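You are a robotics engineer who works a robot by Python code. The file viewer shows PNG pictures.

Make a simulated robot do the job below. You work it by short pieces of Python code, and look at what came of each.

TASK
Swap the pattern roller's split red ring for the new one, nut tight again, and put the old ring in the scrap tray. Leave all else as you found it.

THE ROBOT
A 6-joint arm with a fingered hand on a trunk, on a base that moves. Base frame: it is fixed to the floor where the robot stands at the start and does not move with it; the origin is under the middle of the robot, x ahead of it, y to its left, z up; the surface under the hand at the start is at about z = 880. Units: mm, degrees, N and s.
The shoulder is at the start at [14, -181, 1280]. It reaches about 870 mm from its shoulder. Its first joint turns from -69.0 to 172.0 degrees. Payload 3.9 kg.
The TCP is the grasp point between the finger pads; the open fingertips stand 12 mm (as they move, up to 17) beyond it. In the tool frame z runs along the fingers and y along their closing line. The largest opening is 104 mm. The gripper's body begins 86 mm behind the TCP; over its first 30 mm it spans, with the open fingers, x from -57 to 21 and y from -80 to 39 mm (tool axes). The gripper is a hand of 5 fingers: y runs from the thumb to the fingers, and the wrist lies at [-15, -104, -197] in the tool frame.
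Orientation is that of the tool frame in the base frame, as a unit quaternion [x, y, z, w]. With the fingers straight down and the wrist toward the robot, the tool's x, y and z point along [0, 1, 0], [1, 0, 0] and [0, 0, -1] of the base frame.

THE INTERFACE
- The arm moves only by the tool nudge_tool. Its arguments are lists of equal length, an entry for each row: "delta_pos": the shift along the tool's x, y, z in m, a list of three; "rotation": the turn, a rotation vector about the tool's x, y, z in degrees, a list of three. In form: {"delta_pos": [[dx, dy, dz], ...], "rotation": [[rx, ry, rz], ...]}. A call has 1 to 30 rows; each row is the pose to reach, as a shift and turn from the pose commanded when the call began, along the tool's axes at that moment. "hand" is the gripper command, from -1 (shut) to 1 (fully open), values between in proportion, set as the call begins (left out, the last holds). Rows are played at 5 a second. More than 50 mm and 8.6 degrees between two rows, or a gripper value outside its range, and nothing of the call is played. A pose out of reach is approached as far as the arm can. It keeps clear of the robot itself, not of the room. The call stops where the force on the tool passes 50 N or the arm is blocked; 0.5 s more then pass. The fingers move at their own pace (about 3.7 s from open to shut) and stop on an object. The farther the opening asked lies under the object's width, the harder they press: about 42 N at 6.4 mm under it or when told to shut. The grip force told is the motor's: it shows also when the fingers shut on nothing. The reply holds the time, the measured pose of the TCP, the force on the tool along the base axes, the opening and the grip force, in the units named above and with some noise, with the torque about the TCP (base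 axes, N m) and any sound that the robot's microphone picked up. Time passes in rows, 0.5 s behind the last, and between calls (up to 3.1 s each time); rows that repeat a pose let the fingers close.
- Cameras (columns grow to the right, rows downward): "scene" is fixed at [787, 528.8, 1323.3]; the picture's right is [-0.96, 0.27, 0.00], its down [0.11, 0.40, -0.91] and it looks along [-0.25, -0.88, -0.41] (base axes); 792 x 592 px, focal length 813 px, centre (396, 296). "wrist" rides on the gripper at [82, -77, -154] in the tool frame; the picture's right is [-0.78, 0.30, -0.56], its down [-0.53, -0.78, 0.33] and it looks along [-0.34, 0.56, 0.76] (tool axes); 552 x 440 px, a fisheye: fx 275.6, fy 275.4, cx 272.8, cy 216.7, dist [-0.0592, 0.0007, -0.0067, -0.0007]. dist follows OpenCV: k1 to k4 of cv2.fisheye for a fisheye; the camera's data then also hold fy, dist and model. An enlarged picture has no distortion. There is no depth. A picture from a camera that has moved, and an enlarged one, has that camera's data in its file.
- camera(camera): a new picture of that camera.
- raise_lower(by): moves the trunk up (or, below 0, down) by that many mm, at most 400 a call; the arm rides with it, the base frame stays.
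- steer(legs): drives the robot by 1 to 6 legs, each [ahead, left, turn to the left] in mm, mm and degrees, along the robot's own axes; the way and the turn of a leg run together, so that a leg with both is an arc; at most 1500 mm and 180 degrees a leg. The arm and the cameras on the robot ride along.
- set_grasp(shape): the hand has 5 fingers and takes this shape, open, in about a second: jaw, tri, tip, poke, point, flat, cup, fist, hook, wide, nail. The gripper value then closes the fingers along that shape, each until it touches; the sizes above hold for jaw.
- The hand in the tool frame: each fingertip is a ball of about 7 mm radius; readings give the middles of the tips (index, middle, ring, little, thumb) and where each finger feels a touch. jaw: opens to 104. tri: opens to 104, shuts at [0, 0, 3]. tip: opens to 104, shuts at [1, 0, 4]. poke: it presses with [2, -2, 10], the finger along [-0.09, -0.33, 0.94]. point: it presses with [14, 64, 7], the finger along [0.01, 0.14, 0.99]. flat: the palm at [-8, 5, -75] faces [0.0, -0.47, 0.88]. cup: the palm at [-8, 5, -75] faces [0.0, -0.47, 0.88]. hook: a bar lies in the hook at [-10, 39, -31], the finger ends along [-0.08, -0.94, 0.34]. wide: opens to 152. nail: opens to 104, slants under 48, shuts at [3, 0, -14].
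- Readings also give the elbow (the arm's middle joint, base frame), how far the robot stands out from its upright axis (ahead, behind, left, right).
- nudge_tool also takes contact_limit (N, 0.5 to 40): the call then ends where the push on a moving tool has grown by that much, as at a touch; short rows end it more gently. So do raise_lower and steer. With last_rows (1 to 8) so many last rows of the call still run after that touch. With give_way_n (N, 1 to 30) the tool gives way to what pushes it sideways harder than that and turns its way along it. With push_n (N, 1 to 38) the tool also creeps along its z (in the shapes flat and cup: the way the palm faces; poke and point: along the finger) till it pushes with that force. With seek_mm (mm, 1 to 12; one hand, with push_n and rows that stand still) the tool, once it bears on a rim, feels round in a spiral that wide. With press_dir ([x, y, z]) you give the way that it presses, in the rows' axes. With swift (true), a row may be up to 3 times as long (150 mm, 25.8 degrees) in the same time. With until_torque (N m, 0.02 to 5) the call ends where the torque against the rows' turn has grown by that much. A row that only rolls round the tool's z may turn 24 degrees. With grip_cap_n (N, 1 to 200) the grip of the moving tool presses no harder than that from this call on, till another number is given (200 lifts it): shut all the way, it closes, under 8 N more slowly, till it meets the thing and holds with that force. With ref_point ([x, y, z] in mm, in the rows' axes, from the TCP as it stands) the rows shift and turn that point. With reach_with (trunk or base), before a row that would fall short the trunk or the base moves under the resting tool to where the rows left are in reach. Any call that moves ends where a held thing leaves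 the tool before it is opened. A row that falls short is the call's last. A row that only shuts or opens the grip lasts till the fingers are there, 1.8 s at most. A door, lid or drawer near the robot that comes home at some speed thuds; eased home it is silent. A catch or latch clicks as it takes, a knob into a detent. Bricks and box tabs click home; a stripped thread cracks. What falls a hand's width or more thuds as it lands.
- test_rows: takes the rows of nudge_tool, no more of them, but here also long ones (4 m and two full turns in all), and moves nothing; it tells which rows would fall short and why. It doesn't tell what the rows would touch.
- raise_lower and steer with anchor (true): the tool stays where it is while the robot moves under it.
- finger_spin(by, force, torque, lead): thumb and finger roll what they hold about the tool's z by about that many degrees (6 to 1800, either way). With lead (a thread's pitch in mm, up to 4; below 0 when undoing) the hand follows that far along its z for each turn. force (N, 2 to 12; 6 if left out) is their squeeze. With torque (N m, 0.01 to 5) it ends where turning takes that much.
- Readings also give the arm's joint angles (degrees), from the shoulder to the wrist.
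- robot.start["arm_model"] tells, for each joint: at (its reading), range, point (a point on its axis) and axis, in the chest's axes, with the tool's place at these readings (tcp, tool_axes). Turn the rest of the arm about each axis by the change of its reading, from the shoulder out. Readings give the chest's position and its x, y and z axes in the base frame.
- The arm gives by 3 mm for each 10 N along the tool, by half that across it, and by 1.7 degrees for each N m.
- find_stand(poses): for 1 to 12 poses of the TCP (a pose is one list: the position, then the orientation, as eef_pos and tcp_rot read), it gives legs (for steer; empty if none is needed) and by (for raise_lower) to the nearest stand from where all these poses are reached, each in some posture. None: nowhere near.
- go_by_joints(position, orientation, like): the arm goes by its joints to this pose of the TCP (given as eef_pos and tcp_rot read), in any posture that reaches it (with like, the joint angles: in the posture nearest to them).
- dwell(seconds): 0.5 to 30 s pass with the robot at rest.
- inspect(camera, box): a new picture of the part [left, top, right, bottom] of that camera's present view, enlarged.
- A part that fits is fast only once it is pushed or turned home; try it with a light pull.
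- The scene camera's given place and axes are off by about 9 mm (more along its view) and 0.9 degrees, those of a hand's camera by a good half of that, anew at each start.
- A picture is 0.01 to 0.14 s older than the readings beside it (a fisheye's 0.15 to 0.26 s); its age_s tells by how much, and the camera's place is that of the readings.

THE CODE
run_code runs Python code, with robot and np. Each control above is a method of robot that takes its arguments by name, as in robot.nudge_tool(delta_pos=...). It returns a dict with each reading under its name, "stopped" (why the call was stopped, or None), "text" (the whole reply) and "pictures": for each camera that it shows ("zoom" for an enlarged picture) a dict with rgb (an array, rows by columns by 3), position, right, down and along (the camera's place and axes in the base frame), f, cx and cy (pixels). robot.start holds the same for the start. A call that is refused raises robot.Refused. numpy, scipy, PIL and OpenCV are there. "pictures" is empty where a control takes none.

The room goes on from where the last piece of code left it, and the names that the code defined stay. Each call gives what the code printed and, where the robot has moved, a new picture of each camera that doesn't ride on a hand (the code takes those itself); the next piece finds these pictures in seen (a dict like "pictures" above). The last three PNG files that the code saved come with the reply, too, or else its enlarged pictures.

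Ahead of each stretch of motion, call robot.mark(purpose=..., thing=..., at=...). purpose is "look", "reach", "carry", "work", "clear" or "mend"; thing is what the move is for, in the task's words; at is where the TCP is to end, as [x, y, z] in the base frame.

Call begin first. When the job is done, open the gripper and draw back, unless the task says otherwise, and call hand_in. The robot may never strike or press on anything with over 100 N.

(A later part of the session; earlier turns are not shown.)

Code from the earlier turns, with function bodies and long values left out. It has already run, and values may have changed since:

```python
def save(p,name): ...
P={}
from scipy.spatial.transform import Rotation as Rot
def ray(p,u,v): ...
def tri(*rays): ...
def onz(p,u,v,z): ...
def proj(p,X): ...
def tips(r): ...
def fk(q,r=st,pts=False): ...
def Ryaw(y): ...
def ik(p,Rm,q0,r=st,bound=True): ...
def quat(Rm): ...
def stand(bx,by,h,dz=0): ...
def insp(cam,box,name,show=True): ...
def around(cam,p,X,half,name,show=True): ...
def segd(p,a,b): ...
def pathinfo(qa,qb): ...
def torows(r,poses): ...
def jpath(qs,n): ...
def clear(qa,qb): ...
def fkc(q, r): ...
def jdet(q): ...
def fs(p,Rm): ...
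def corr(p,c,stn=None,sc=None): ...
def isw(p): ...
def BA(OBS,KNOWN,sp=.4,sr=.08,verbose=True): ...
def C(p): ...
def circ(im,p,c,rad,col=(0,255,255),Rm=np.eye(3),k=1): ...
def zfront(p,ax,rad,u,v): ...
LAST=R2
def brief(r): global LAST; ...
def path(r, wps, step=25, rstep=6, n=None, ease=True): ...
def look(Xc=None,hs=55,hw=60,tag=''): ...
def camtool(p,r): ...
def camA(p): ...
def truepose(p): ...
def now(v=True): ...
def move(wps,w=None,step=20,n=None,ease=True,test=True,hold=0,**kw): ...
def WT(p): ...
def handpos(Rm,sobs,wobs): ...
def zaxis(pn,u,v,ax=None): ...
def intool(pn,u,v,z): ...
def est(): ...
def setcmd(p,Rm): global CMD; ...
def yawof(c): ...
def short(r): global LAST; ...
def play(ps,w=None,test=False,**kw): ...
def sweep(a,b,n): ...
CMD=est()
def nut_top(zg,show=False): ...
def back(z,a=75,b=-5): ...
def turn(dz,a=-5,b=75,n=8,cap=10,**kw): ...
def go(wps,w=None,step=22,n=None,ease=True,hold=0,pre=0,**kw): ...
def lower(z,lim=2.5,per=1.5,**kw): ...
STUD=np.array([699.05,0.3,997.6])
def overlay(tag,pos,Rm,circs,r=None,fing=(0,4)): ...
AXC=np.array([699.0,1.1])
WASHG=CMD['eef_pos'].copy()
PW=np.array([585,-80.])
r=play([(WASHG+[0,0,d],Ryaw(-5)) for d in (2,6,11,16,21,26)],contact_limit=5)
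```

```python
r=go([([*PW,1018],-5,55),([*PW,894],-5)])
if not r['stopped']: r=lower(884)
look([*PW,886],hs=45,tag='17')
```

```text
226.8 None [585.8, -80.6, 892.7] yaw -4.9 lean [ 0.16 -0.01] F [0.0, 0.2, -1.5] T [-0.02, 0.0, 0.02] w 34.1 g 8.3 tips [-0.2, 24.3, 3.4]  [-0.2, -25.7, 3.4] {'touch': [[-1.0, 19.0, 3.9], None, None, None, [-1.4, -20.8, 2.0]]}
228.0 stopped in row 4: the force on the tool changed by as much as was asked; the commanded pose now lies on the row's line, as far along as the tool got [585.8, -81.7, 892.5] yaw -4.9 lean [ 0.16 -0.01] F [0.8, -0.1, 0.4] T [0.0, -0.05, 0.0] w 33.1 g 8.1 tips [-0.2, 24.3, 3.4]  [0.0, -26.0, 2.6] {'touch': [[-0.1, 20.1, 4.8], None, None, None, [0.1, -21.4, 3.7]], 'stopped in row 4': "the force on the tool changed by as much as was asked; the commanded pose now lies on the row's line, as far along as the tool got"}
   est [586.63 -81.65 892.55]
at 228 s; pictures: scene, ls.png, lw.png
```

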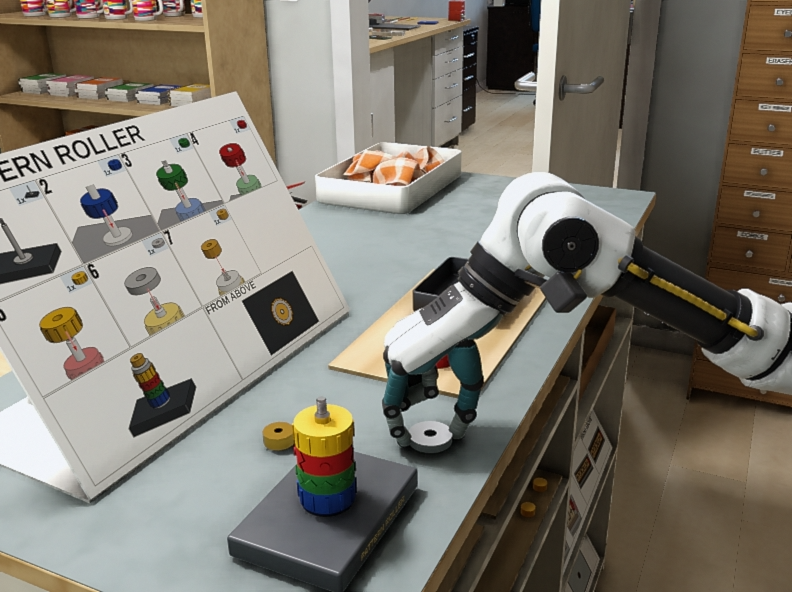

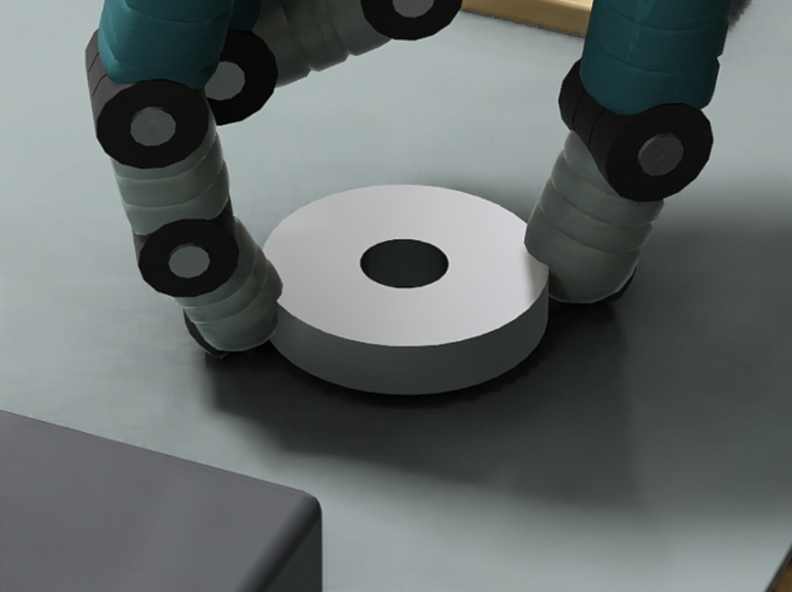

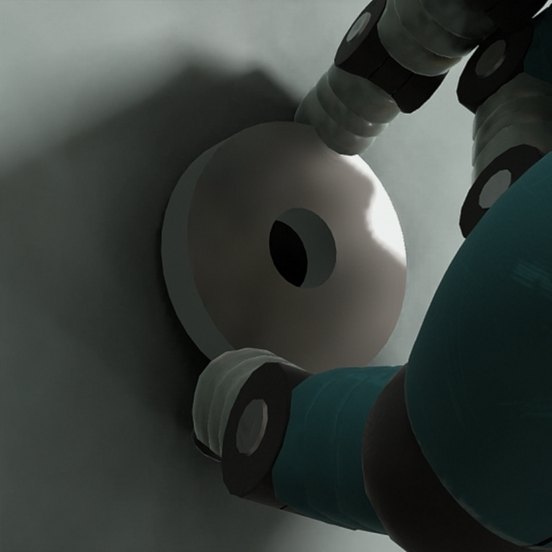

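```python
print('nut',zaxis('s12',411,278.5,[720.7,-122.6]),zaxis('s14',161,411,[720.7,-122.6]))
print('washer',zaxis('s17',404,263,[585.0,-80.9]), 'before', zaxis('s15',399.5,309), zaxis('s16',393,224))
print(intool('w17',302.5,248,1.7),intool('w16',314,246.5,1.7),intool('w15',270.5,253,1.7))
print(CMD)
short(robot.dwell(seconds=0.5))
insp('scene',[390,405,470,465],'z1')
```

```text
nut (np.float64(894.35), 0.83) (np.float64(894.33), 0.86)
washer (np.float64(890.68), 1.33) before (np.float64(985.94), 0.16) (np.float64(1011.39), 0.49)
[ 0.7 -1.4  1.7] [ 0.49 -1.11  1.7 ] [ 0.77 -0.57  1.7 ]
{'eef_pos': array([585.  , -80.  , 892.05]), 'tcp_rot': array([0.74, 0.68, 0.  , 0.  ])}
228.6 None [585.8, -81.7, 892.5] yaw -4.9 lean [ 0.16 -0.01] F [-0.7, 0.1, -0.3] T [0.01, -0.05, 0.0] w 33.1 g 7.6 tips [-0.2, 24.3, 3.4]  [0.0, -26.0, 2.6] {'mean force': [-0.09, -0.1, -0.16], 'touch': [[0.4, 19.5, 5.2], None, None, None, [0.1, -20.8, 2.9]]}
at 229 s; pictures: scene, z1.png
```

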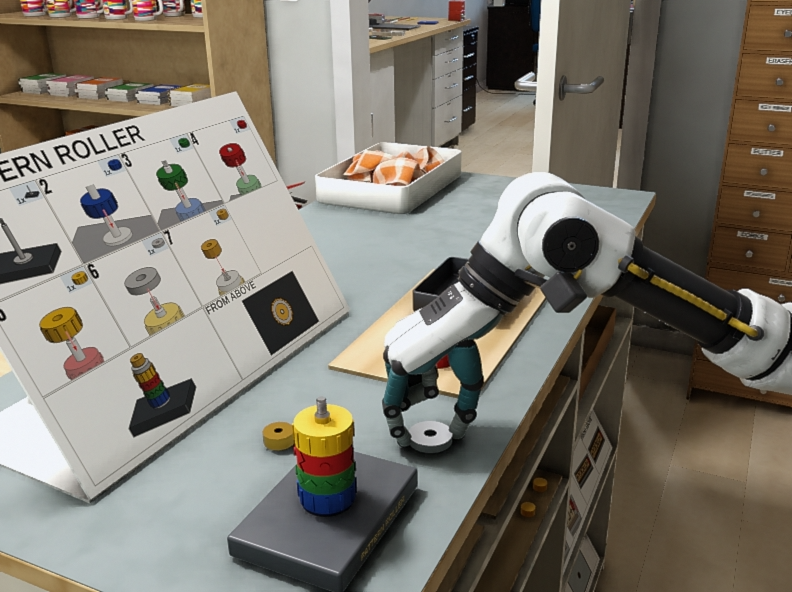

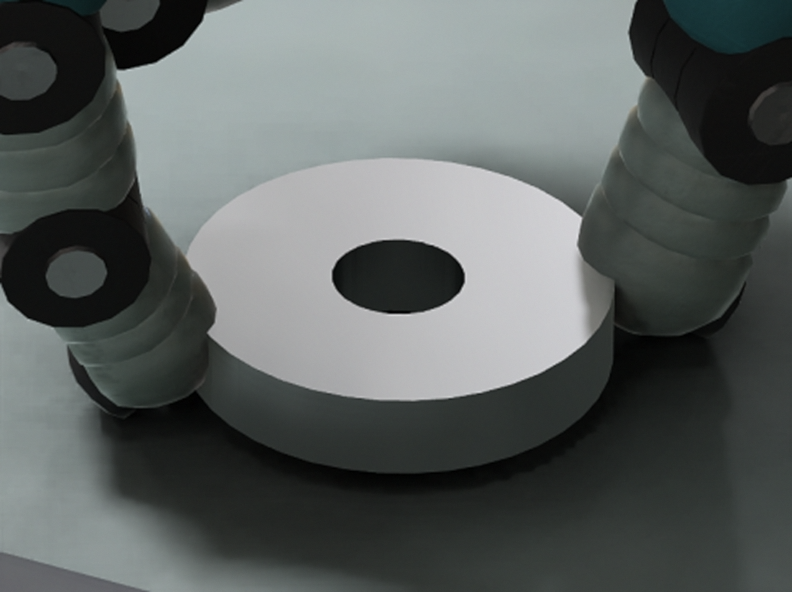

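```python
PW=np.array([721.2,-122.2])
robot.mark(purpose='carry',thing='grey washer',at=[721,-122,904])
r=go([([592,-86,930],-5,25),([716,-122,930],-5,18),([*PW,908],-5)])
if not r['stopped']: r=lower(900,lim=2)
look([*PW,900],hs=45,tag='18')
```

```text
231.2 None [721.3, -123.2, 908.1] yaw -4.9 lean [ 0.16 -0.01] F [0.5, 0.2, -1.1] T [-0.02, 0.0, -0.03] w 33.6 g 7.8 tips [-0.2, 24.3, 3.4]  [1.0, -26.0, 2.7] {'touch': [[0.3, 20.5, 4.1], None, None, None, [0.6, -21.5, 3.3]]}
233.0 stopped in row 6: the force on the tool changed by as much as was asked; the commanded pose now lies on the row's line, as far along as the tool got [722.1, -124.9, 904.7] yaw -4.9 lean [ 0.16 -0.01] F [-0.6, -0.2, 1.5] T [0.01, 0.01, 0.01] w 33.6 g 8.3 tips [-0.2, 24.3, 3.4]  [1.0, -26.0, 2.7] {'touch': [[0.1, 19.1, 3.4], None, None, None, [0.7, -21.2, 3.3]], 'stopped in row 6': "the force on the tool changed by as much as was asked; the commanded pose now lies on the row's line, as far along as the tool got"}
   est [ 722.51 -124.34  904.41]
at 233 s; pictures: scene, ls.png, lw.png
```

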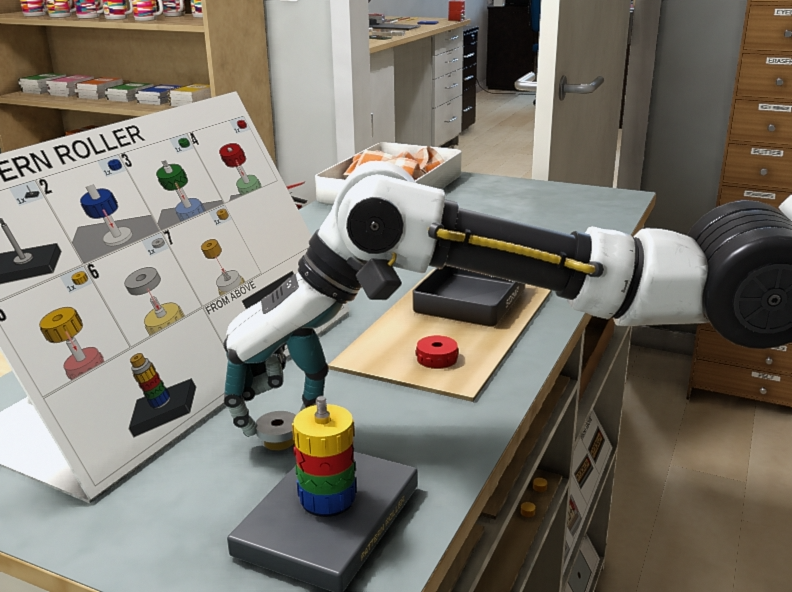

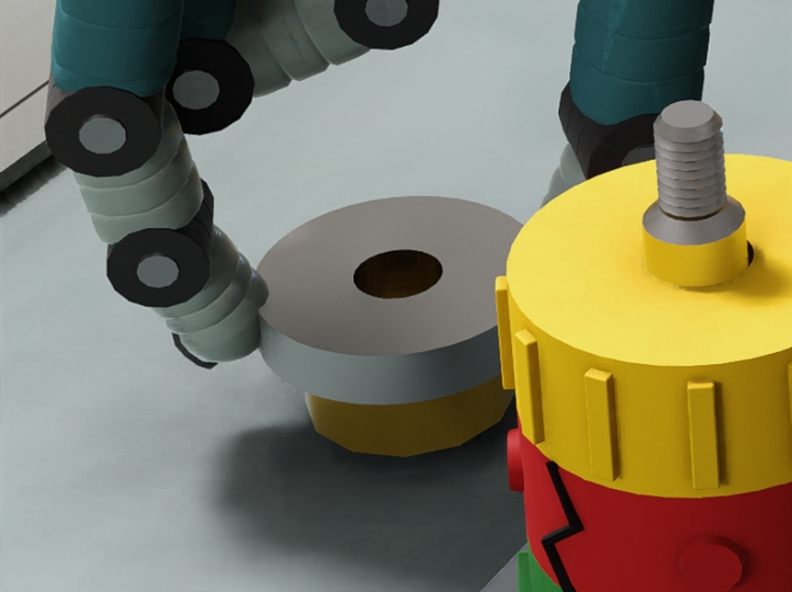

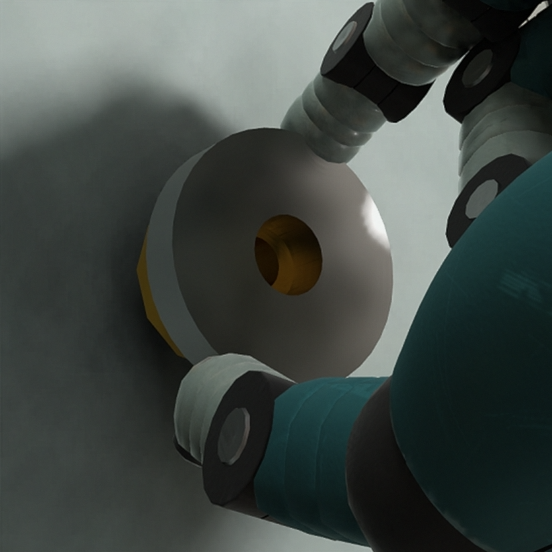

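```python
WASHP=CMD['eef_pos'].copy()
robot.mark(purpose='clear',thing='grey washer',at=[721,-122,904])
play([(WASHP,Ryaw(-5))],w=54)
robot.mark(purpose='reach',thing='yellow ring',at=[699,0,974])
go([([*PW,1022],-5,50),([*AXC,1022],-5)],w=104)
r=short(robot.set_grasp(shape='tri')); print(r['fingertips'])
r=go([([*AXC,990],-5)],w=60,n=7,hold=1); print(r['fingertips'])
look([699,0,985],hs=65,hw=70,tag='19'); print(est())
overlay('19',CMD['eef_pos']+[.5,-1.1,.6],Rot.from_quat(LAST['tcp_rot']).as_matrix(),[([699.0,.3,978],22),(STUD,3)],fing=(0,1,4))
```

```text
234.4 None [722.0, -124.9, 904.4] yaw -4.9 lean [ 0.16 -0.01] F [-0.3, 0.1, -0.1] T [0.01, -0.02, 0.02] w 55.9 g 0.2 tips [0.5, 34.2, 3.9]  [-0.2, -34.9, 3.1] {'mean force': [-0.04, 0.12, 0.32]}
237.0 None [699.6, -0.9, 1022.0] yaw -4.9 lean [ 0.24 -0.09] F [0.5, 0.6, -0.5] T [0.0, 0.03, 0.01] w 98.9 g 0.0 tips [0.4, 59.4, 2.5]  [0.3, -60.4, 1.8] {}
237.9 None [699.8, -1.0, 1022.1] yaw -4.9 lean [ 0.16 -0.01] F [-0.4, 0.3, -0.5] T [-0.02, 0.02, 0.0] w 93.1 g 0.0 tips [7.7, 57.9, 1.8] [-8.2, 54.3, 3.3] [0.3, -60.4, 1.8] {}
[[7.7, 57.9, 1.8], [-8.2, 54.3, 3.3], [-24.3, -7.0, -56.0], [-35.4, -8.8, -62.0], [0.3, -60.4, 1.8]]
239.7 None [698.8, 0.0, 990.4] yaw -4.9 lean [ 0.16 -0.01] F [-0.9, -0.2, -0.4] T [-0.01, 0.01, 0.03] w 59.0 g 0.1 tips [8.4, 36.6, 4.2] [-8.9, 36.9, 3.7] [-0.6, -38.4, 2.6] {}
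[[8.4, 36.6, 4.2], [-8.9, 36.9, 3.7], [-24.7, -6.6, -55.5], [-35.9, -7.8, -60.9], [-0.6, -38.4, 2.6]]
{'eef_pos': array([698.97,   0.18, 990.02]), 'tcp_rot': array([0.74, 0.68, 0.  , 0.  ])}
at 240 s; pictures: scene, lw.png, a.png, b.png
```

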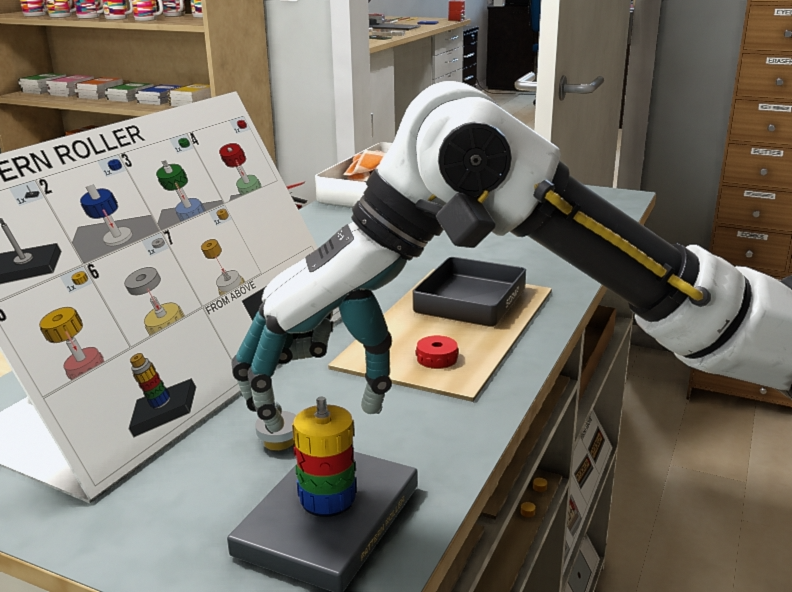

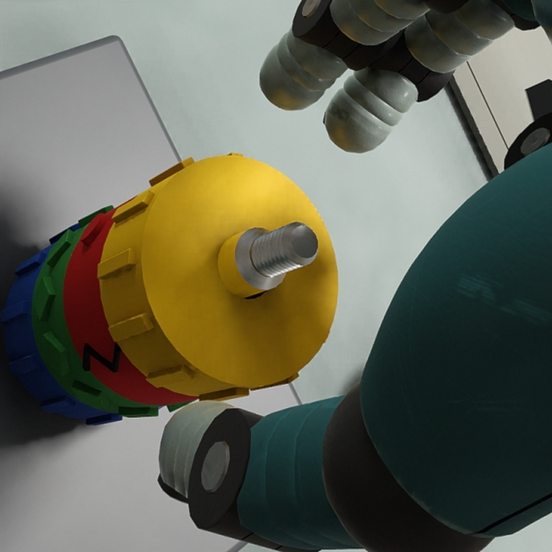

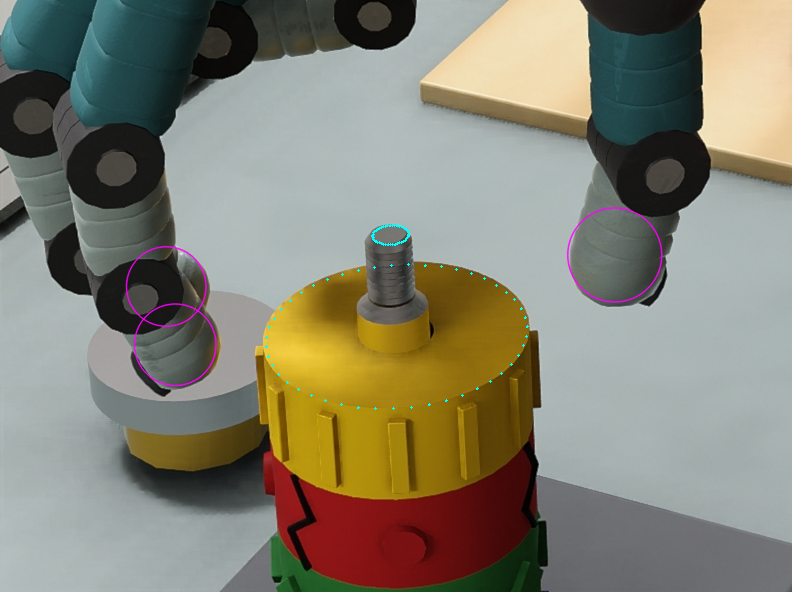

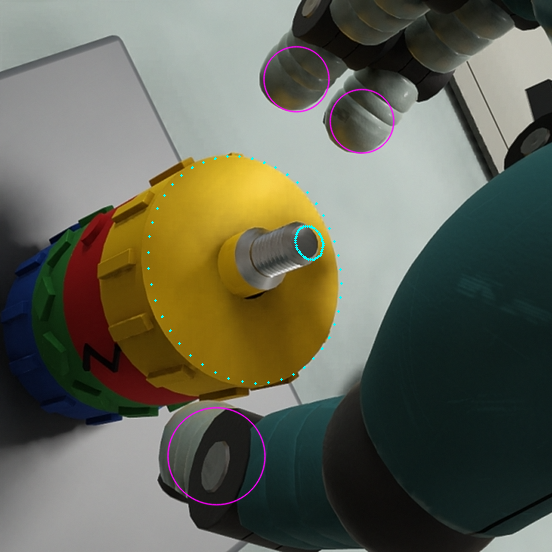

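```python
AXT=np.array([699.0,1.5])
robot.mark(purpose='reach',thing='yellow ring',at=[699,0,974])
go([([*AXT,974.3],-5)],n=3)
YELG=CMD['eef_pos'].copy()
r=play([(YELG,Ryaw(-5))]*2,w=0,grip_cap_n=10)
look([699,0,975],hs=65,hw=70,tag='20')
assert all(r['touch'][i] is not None for i in (0,1,4)) and np.linalg.norm(r['mean force'])<4
robot.mark(purpose='carry',thing='yellow ring',at=[595,-85,895])
r=play([(YELG+[0,0,d],Ryaw(-5)) for d in (2,6,11,16,21,26,31,36,41,46)],contact_limit=6)
look([699,0,1005],hs=65,hw=70,tag='21'); save(P['s20'],'a.png')
```

```text
240.9 None [699.6, -0.1, 975.3] yaw -4.9 lean [ 0.16 -0.01] F [-1.1, 0.5, -0.3] T [0.01, -0.01, 0.04] w 59.0 g 0.1 tips [8.4, 36.6, 4.2] [-8.9, 36.9, 3.7] [-0.6, -38.4, 2.6] {}
242.6 None [699.7, -0.2, 975.3] yaw -4.9 lean [ 0.16 -0.01] F [0.3, -0.7, 0.1] T [0.03, 0.05, -0.01] w 39.5 g 9.5 tips [8.7, 27.5, 3.8] [-8.6, 27.2, 3.4] [0.4, -29.6, 2.1] {'mean force': [0.4, 0.03, 0.04], 'touch': [[7.9, 21.7, 4.0], [-7.0, 21.7, 4.2], None, None, [1.3, -22.7, 3.6]]}
245.1 None [699.5, 0.7, 1020.1] yaw -4.9 lean [ 0.16 -0.01] F [0.0, 0.7, -0.4] T [0.0, 0.01, -0.04] w 38.8 g 9.8 tips [8.7, 27.5, 3.8] [-8.6, 27.2, 3.4] [0.4, -29.6, 2.1] {'touch': [[7.6, 21.8, 4.4], [-7.0, 21.8, 4.0], None, None, [0.1, -22.3, 3.0]]}
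at 245 s; pictures: scene, ls.png, lw.png, a.png
```

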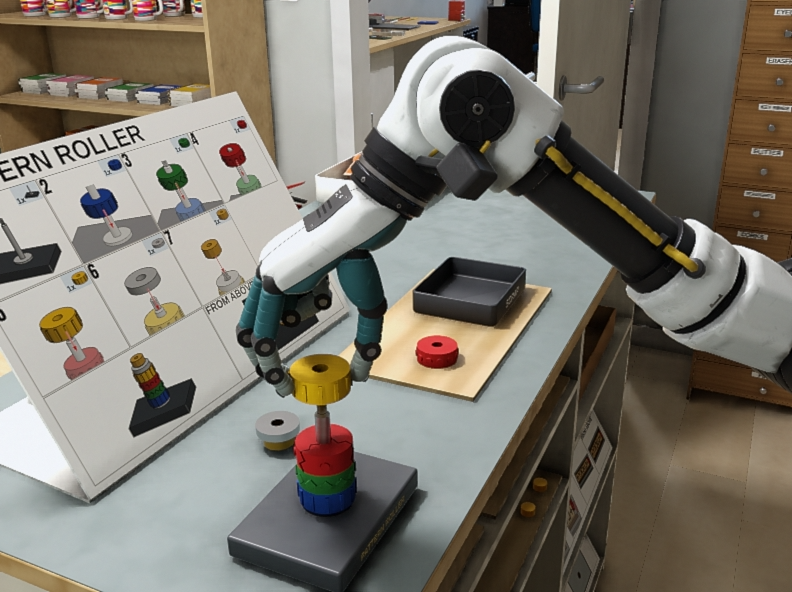

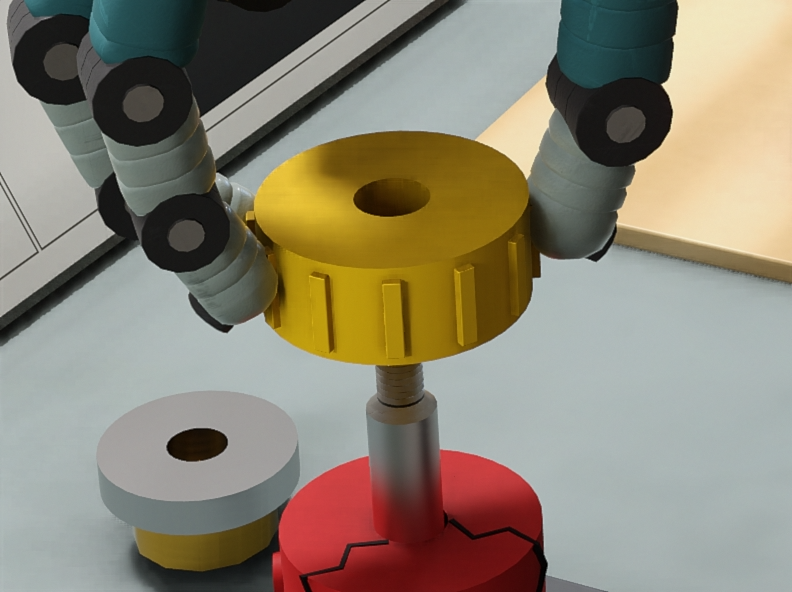

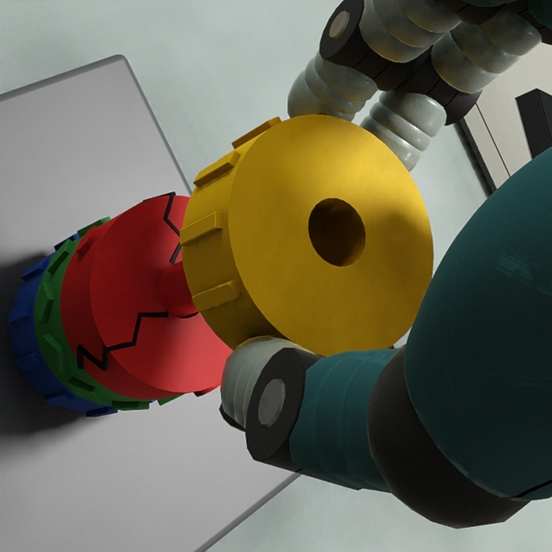

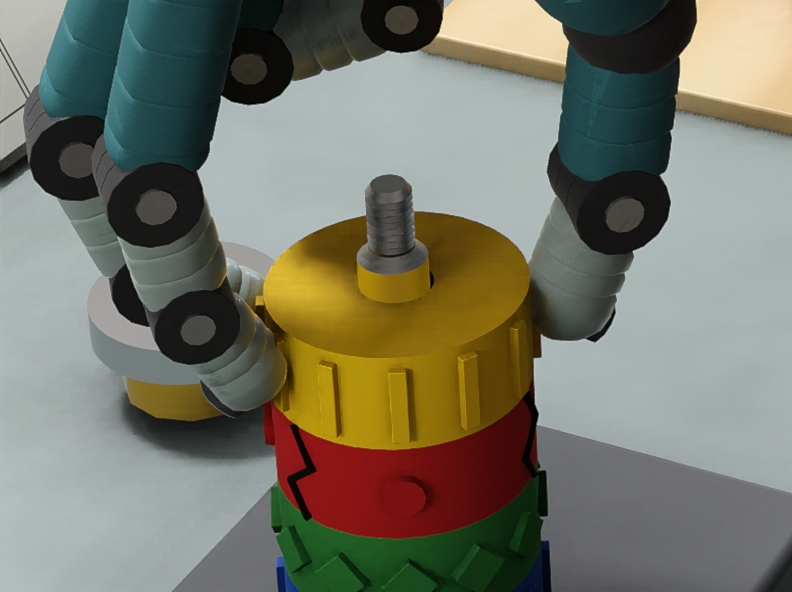

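```python
PY=np.array([600,-100.])
robot.mark(purpose='carry',thing='yellow ring',at=[600,-100,895])
r=go([([*PY,1024],-5,55),([*PY,900],-5)])
assert not r['stopped']
r=lower(890,lim=2); assert r['stopped']
YELP=CMD['eef_pos'].copy(); look([*PY,892],hs=50,hw=70,tag='22')
assert 892<YELP[2]<897
robot.mark(purpose='clear',thing='yellow ring',at=[600,-100,895])
play([(YELP,Ryaw(-5))],w=60)
robot.mark(purpose='reach',thing='split red ring',at=[699,0,957])
r=go([([*PY,1022],-5,50),([*AXT,1022],-5,14),([*AXT,956.3],-5)],hold=1)
look([699,0,965],hs=65,hw=70,tag='23'); print(est())
overlay('23',CMD['eef_pos']+[.5,-1.1,.6],Rot.from_quat(LAST['tcp_rot']).as_matrix(),[([699.0,.3,960],22),(STUD,3)],fing=(0,1,4))
```

```text
247.8 None [600.7, -102.1, 901.2] yaw -4.9 lean [ 0.16 -0.01] F [0.4, 0.4, -0.1] T [0.02, 0.0, -0.01] w 38.8 g 10.3 tips [8.7, 27.5, 3.8] [-8.6, 27.2, 3.4] [0.4, -29.6, 2.1] {'touch': [[7.9, 21.1, 4.1], [-7.4, 21.1, 4.0], None, None, [1.3, -23.2, 2.9]]}
249.5 stopped in row 6: the force on the tool changed by as much as was asked; the commanded pose now lies on the row's line, as far along as the tool got [600.0, -100.7, 895.4] yaw -4.9 lean [ 0.16 -0.01] F [-0.6, -0.5, -0.2] T [0.02, 0.01, 0.02] w 38.8 g 9.7 tips [8.7, 27.5, 3.8] [-8.6, 27.2, 3.4] [0.4, -29.6, 2.1] {'touch': [[8.0, 21.6, 3.4], [-6.9, 22.5, 3.8], None, None, [1.1, -23.0, 2.8]], 'stopped in row 6': "the force on the tool changed by as much as was asked; the commanded pose now lies on the row's line, as far along as the tool got"}
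   est [ 600.61 -101.35  894.69]
250.9 None [600.6, -100.6, 894.9] yaw -4.9 lean [ 0.16 -0.01] F [-0.9, -0.1, -0.3] T [0.0, -0.03, 0.0] w 60.6 g 0.1 tips [9.2, 36.9, 4.2] [-8.8, 36.9, 4.4] [-0.3, -37.7, 2.9] {'mean force': [-0.08, 0.02, 0.2]}
254.4 None [699.7, 1.5, 957.0] yaw -4.9 lean [ 0.16 -0.01] F [-0.3, 0.4, -0.3] T [0.02, 0.03, -0.01] w 60.6 g 0.1 tips [9.2, 36.9, 4.2] [-8.8, 36.9, 4.4] [-0.3, -37.7, 2.9] {}
{'eef_pos': array([699.62,   1.04, 956.16]), 'tcp_rot': array([0.74, 0.68, 0.  , 0.  ])}
at 254 s; pictures: scene, lw.png, a.png, b.png
```

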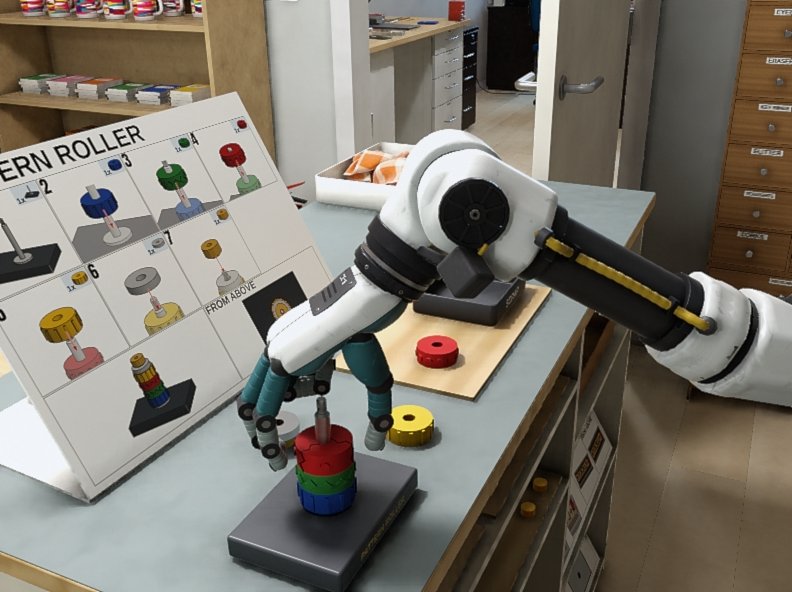

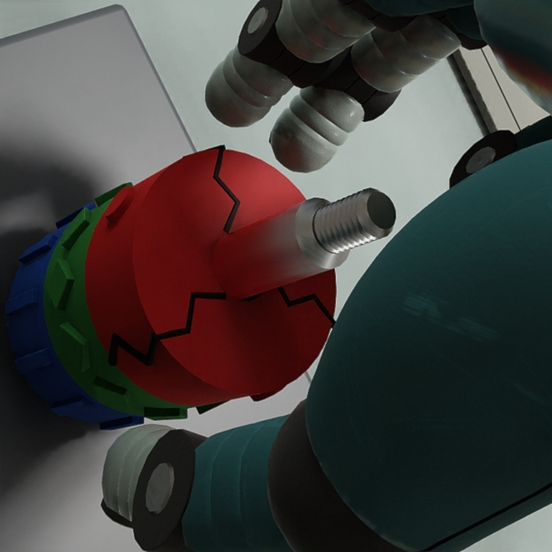

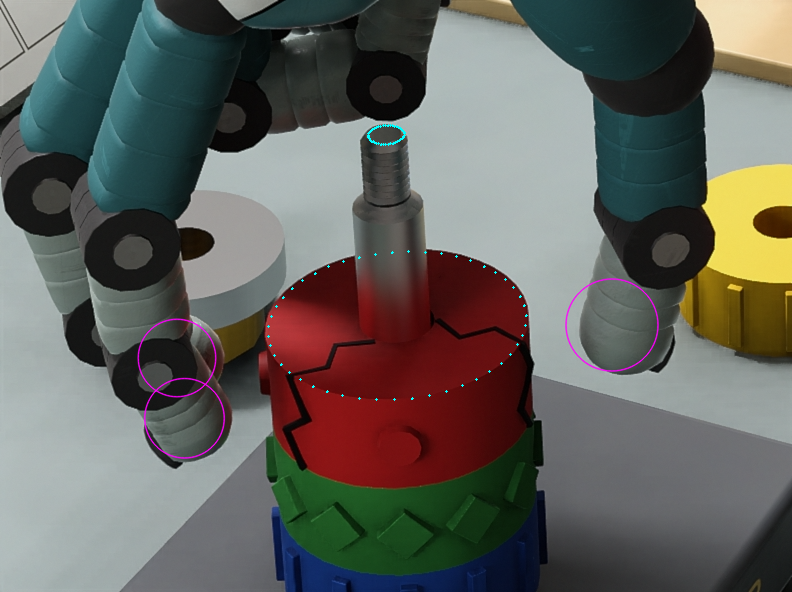

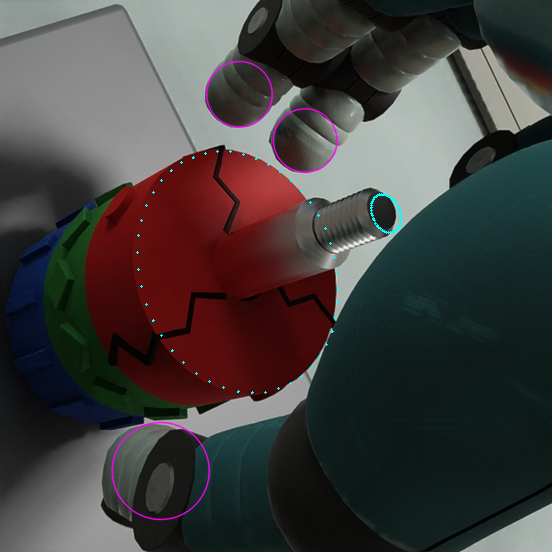

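```python
REDG=CMD['eef_pos'].copy()
r=play([(REDG,Ryaw(-5))]*2,w=0,grip_cap_n=10)
look([699,0,965],hs=65,hw=70,tag='24')
assert all(r['touch'][i] is not None for i in (0,1,4)) and np.linalg.norm(r['mean force'])<4
robot.mark(purpose='carry',thing='split red ring',at=[437,-354,903])
r=play([(REDG+[0,0,d],Ryaw(-5)) for d in [2]+list(np.arange(6,67,5))],contact_limit=6)
look([699,0,1005],hs=65,hw=70,tag='25')
av=np.array([.664,.748]); nv=np.array([.748,-.664])
cs=[tri(ray(C('s1_hand'),*a),ray(C('w1_board'),*b),ray(C('w_tray'),*c)) for a,b,c in [((458,267),(250,272),(226,262)),((556,149),(341,391),(295,430)),((322,111),(360,257),(357,321))]]
for c,e in cs: print(c,np.round(e,1),c[:2]@av,c[:2]@nv)
TRAY=(cs[0][0]+cs[2][0])/2; print(TRAY)
for yaw in(-20,-30,-40,-50):
    print(yaw,[np.round(ik(np.array([*TRAY[:2],z]),Ryaw(yaw),[5,45,0,100,25,-70,30],r=LAST)[0]) for z in (903,960)])
```

```text
256.1 None [700.1, 1.4, 957.4] yaw -4.9 lean [ 0.16 -0.01] F [1.0, -0.2, 0.1] T [-0.03, -0.02, 0.02] w 40.2 g 10.1 tips [9.4, 27.0, 3.6] [-9.2, 26.7, 4.7] [0.0, -28.3, 2.5] {'mean force': [0.49, -0.21, -0.17], 'touch': [[7.7, 22.2, 3.9], [-7.1, 22.3, 3.6], None, None, [0.3, -21.9, 3.0]]}
259.6 None [699.2, 1.1, 1023.7] yaw -4.9 lean [ 0.16 -0.01] F [-0.2, 0.0, -0.9] T [-0.01, 0.02, -0.03] w 39.7 g 10.2 tips [7.7, 26.2, 3.9] [-9.2, 26.7, 4.7] [0.1, -28.8, 3.1] {'touch': [[7.6, 22.0, 3.8], [-7.3, 22.2, 4.1], None, None, [1.0, -22.8, 3.0]]}
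[ 437.79 -273.8   913.41] [1.1 1.5 0.5] 85.89268606613342 509.2734153265188
[ 356.38 -364.06  915.51] [0.3 0.6 0.3] -35.678483449060366 508.3030025675511
[ 432.52 -431.94  915.19] [1.5 1.  0.5] -35.897914846595526 610.3380698850755
[ 435.16 -352.87  914.3 ]
-20 [array([  7.,  55.,   0.,  87.,  55., -57.,  -0.]), array([  6.,  63.,   0.,  93.,  60., -60.,   6.])]
-30 [array([  6.,  53.,   0.,  90.,  45., -59.,  14.]), array([  5.,  61.,   0.,  95.,  50., -62.,  19.])]
-40 [array([  6.,  50.,   0.,  91.,  35., -62.,  26.]), array([  6.,  58.,   0.,  97.,  40., -67.,  31.])]
-50 [array([  8.,  47.,   0.,  91.,  26., -67.,  36.]), array([  9.,  53.,   0.,  97.,  31., -73.,  39.])]
at 260 s; pictures: scene, ls.png, lw.png
```

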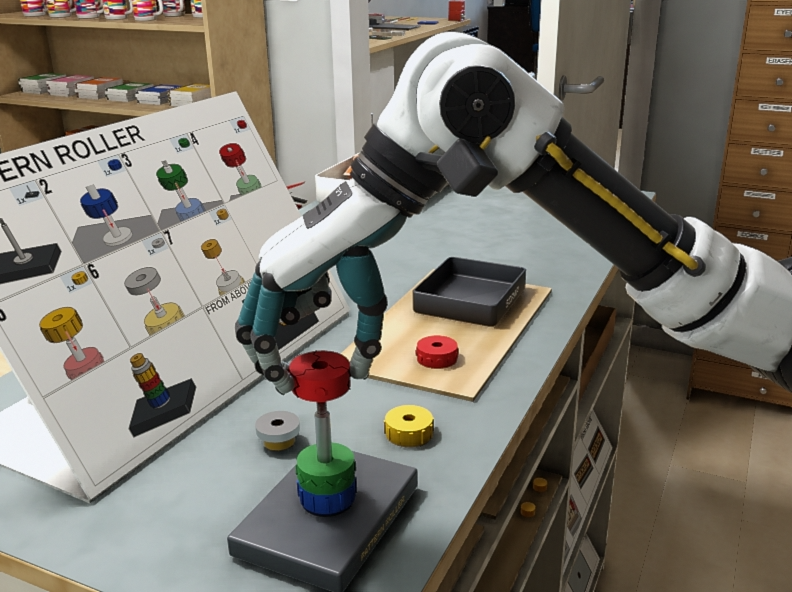

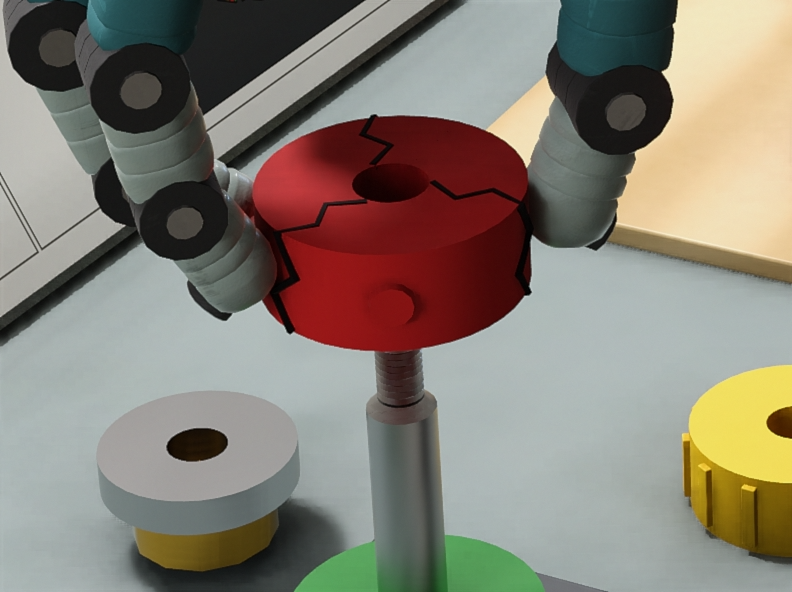

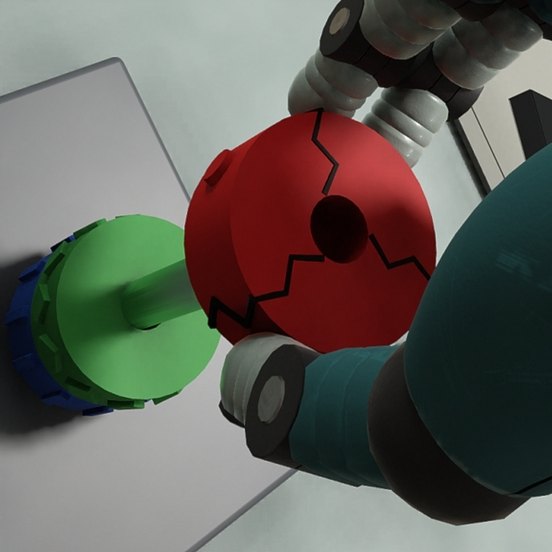

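```python
PT=29*av+555*nv; print(PT)
for yaw in(-5,0,5,10):
    print(yaw,[np.round(ik(np.array([*PT,z]),Ryaw(yaw),[5,50,0,85,60,-60,-10],r=LAST)[0]) for z in (903,950)])
    ps=path(CMD,[([640,-70,1022],yaw,40),([*PT,950],yaw,14),([*PT,925],yaw)],step=24)
    print(robot.test_rows(**torows(CMD,ps+[(np.array([*PT,900]),Ryaw(yaw))]))['text'].split('\n')[0])
    q,_=ik(np.array([*PT,903]),Ryaw(yaw),[5,50,0,85,60,-60,-10],r=LAST); print(np.round(fk(q,LAST,pts=True)[3:]).tolist())
```

```text
[ 434.4  -346.83]
-5 [array([ 10.,  56.,   0.,  83.,  68., -60., -21.]), array([ 10.,  62.,   0.,  88.,  72., -62., -17.])]
every row is in reach
[[84.0, -153.0, 1103.0], [164.0, -215.0, 1095.0], [329.0, -353.0, 1100.0], [362.0, -356.0, 1056.0]]
0 [array([ 12.,  56.,   0.,  80.,  72., -63., -29.]), array([ 12.,  61.,   0.,  85.,  75., -65., -24.])]
every row is in reach
[[91.0, -154.0, 1103.0], [169.0, -219.0, 1096.0], [330.0, -362.0, 1100.0], [363.0, -362.0, 1056.0]]
5 [array([ 15.,  55.,   0.,  77.,  74., -66., -36.]), array([ 15.,  60.,   0.,  82.,  78., -68., -31.])]
every row is in reach
[[100.0, -155.0, 1104.0], [176.0, -222.0, 1098.0], [332.0, -371.0, 1100.0], [365.0, -368.0, 1056.0]]
10 [array([ 18.,  54.,   0.,  74.,  76., -70., -43.]), array([ 18.,  59.,   0.,  79.,  79., -72., -38.])]
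every row is in reach
[[111.0, -155.0, 1104.0], [184.0, -226.0, 1098.0], [334.0, -380.0, 1100.0], [367.0, -374.0, 1056.0]]
at 260 s; pictures: scene
```

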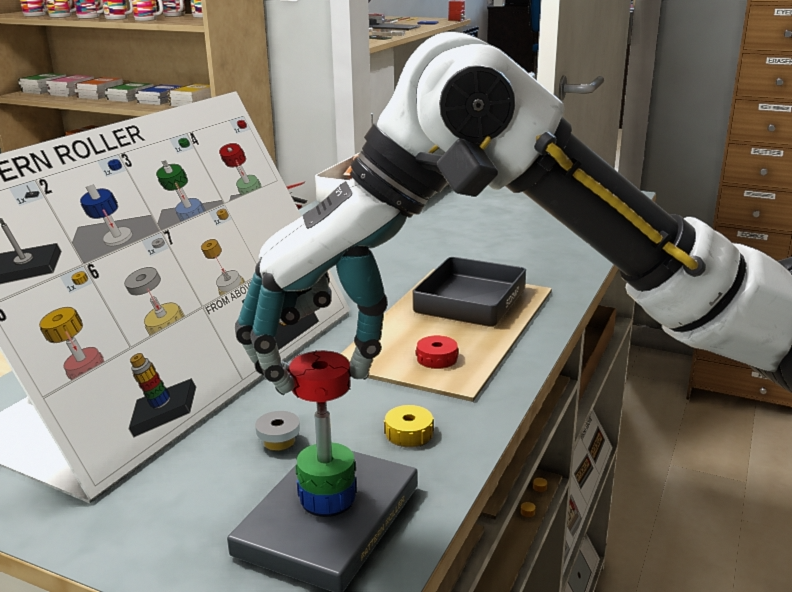

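```python
PT=27*av+555*nv
robot.mark(purpose='carry',thing='split red ring',at=[*np.round(PT).tolist(),903])
r=go([([640,-70,1022],5,40),([*PT,950],5,14),([*PT,922],5)],step=24,hold=1)
look([*PT,915],hs=70,hw=120,tag='26')
```

```text
264.1 None [432.2, -349.0, 921.7] yaw 4.9 lean [-0.09  0.24] F [0.4, -0.2, -0.7] T [-0.03, 0.0, -0.02] w 39.6 g 9.8 tips [9.4, 27.6, 3.8] [-9.9, 25.5, 3.8] [0.3, -28.7, 3.2] {'touch': [[9.4, 22.4, 3.3], [-7.5, 22.5, 3.9], None, None, [2.0, -24.4, 3.1]]}
at 264 s; pictures: scene, ls.png, lw.png
```

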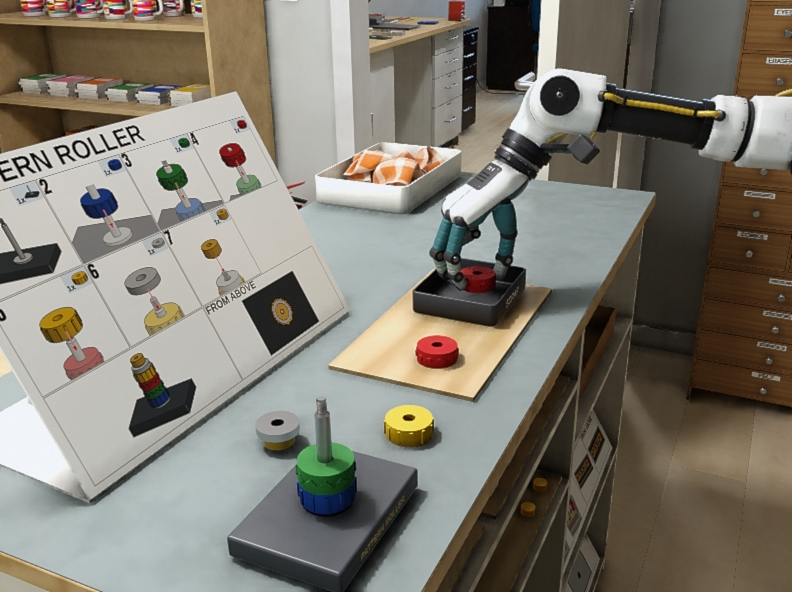

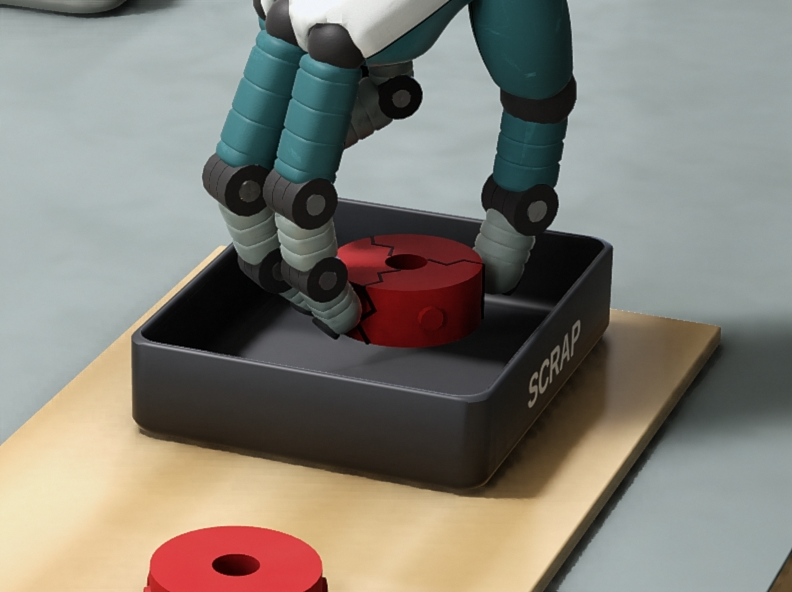

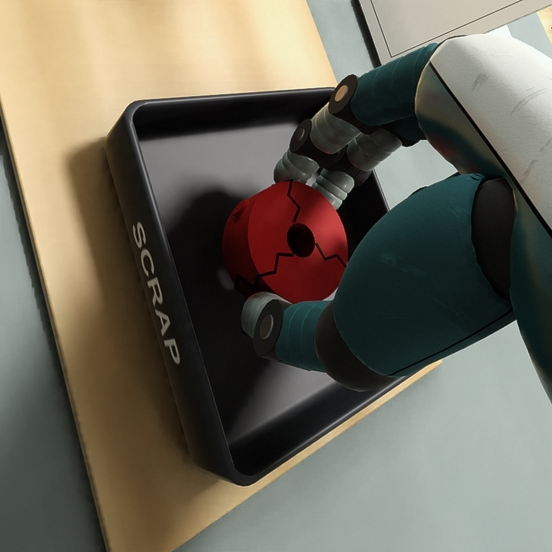

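```python
for u,v in[(130,102),(248,480),(385,205)]:
    d=Ryaw(5)@intool('w26',u,v,7); print(round(d[:2]@av,1),round(d[:2]@nv,1))
p0=CMD['eef_pos'].copy()
r=play([(np.array([*PT,z]),Ryaw(5)) for z in (917,912,908,906,904,902,900,898)],contact_limit=2)
assert r['stopped']
e=est(); setcmd([*PT,e['eef_pos'][2]-.2],Ryaw(5)); print(e)
look([*PT,905],hs=70,hw=120,tag='27')
```

```text
63.3 -43.4
-63.9 -41.6
3.3 60.1
266.1 stopped in row 7: the force on the tool changed by as much as was asked; the commanded pose now lies on the row's line, as far along as the tool got [432.3, -350.0, 904.5] yaw 4.9 lean [-0.09  0.24] F [0.1, -0.5, 1.1] T [-0.01, 0.0, -0.02] w 39.5 g 9.6 tips [8.8, 25.4, 3.4] [-9.9, 25.5, 3.8] [0.3, -28.7, 3.2] {'touch': [[8.7, 22.6, 4.3], [-7.6, 21.0, 4.3], None, None, [1.2, -24.3, 2.9]], 'stopped in row 7': "the force on the tool changed by as much as was asked; the commanded pose now lies on the row's line, as far along as the tool got"}
{'eef_pos': array([ 433.16, -350.47,  904.49]), 'tcp_rot': array([ 0.68,  0.74,  0.  , -0.  ])}
at 266 s; pictures: scene, ls.png, lw.png
```

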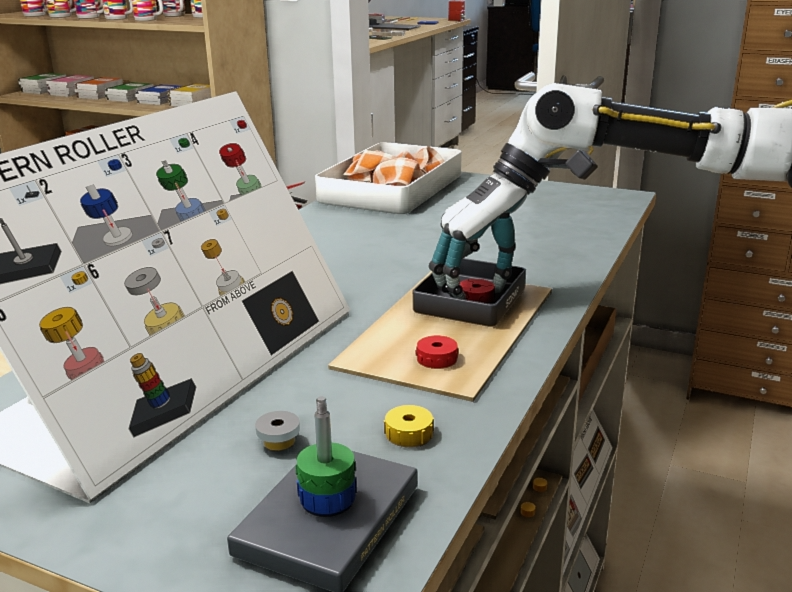

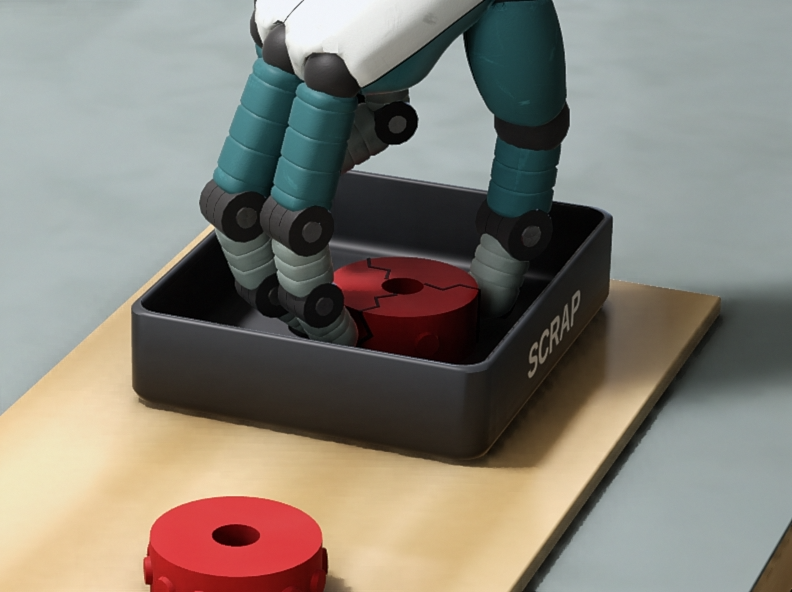

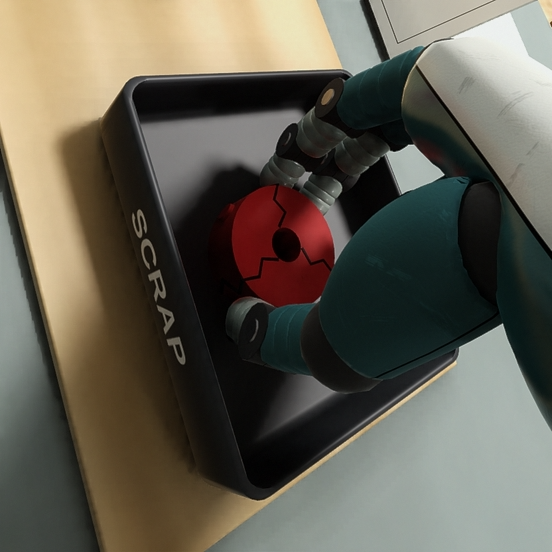

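```python
robot.mark(purpose='clear',thing='split red ring',at=[*np.round(PT).tolist(),930])
r=go([([*PT,930],5)],w=51,pre=1,n=3)
PR=np.array([527.3,-222.0])
robot.mark(purpose='reach',thing='new red ring',at=[527,-222,901])
r=go([([*PT,952],-5,12),([*PR,952],-5,22),([*PR,918],-5)],w=60,hold=1)
look([*PR,905],hs=50,hw=70,tag='28'); print(est())
```

```text
267.9 None [433.1, -351.2, 929.7] yaw 4.9 lean [-0.08  0.08] F [-0.2, -0.2, -0.7] T [0.01, 0.0, 0.02] w 50.4 g 0.0 tips [8.7, 32.4, 4.5] [-9.8, 33.2, 3.8] [0.8, -33.7, 3.0] {}
270.2 None [528.9, -224.0, 918.0] yaw -4.7 lean [-0.25 -0.07] F [-0.2, -0.4, -0.4] T [-0.05, 0.02, -0.02] w 60.6 g 0.0 tips [9.8, 36.8, 3.5] [-9.0, 36.6, 3.5] [-0.2, -37.4, 2.4] {}
{'eef_pos': array([ 528.74, -223.9 ,  917.5 ]), 'tcp_rot': array([-0.74, -0.68,  0.  ,  0.  ])}
at 270 s; pictures: scene, ls.png, lw.png
```

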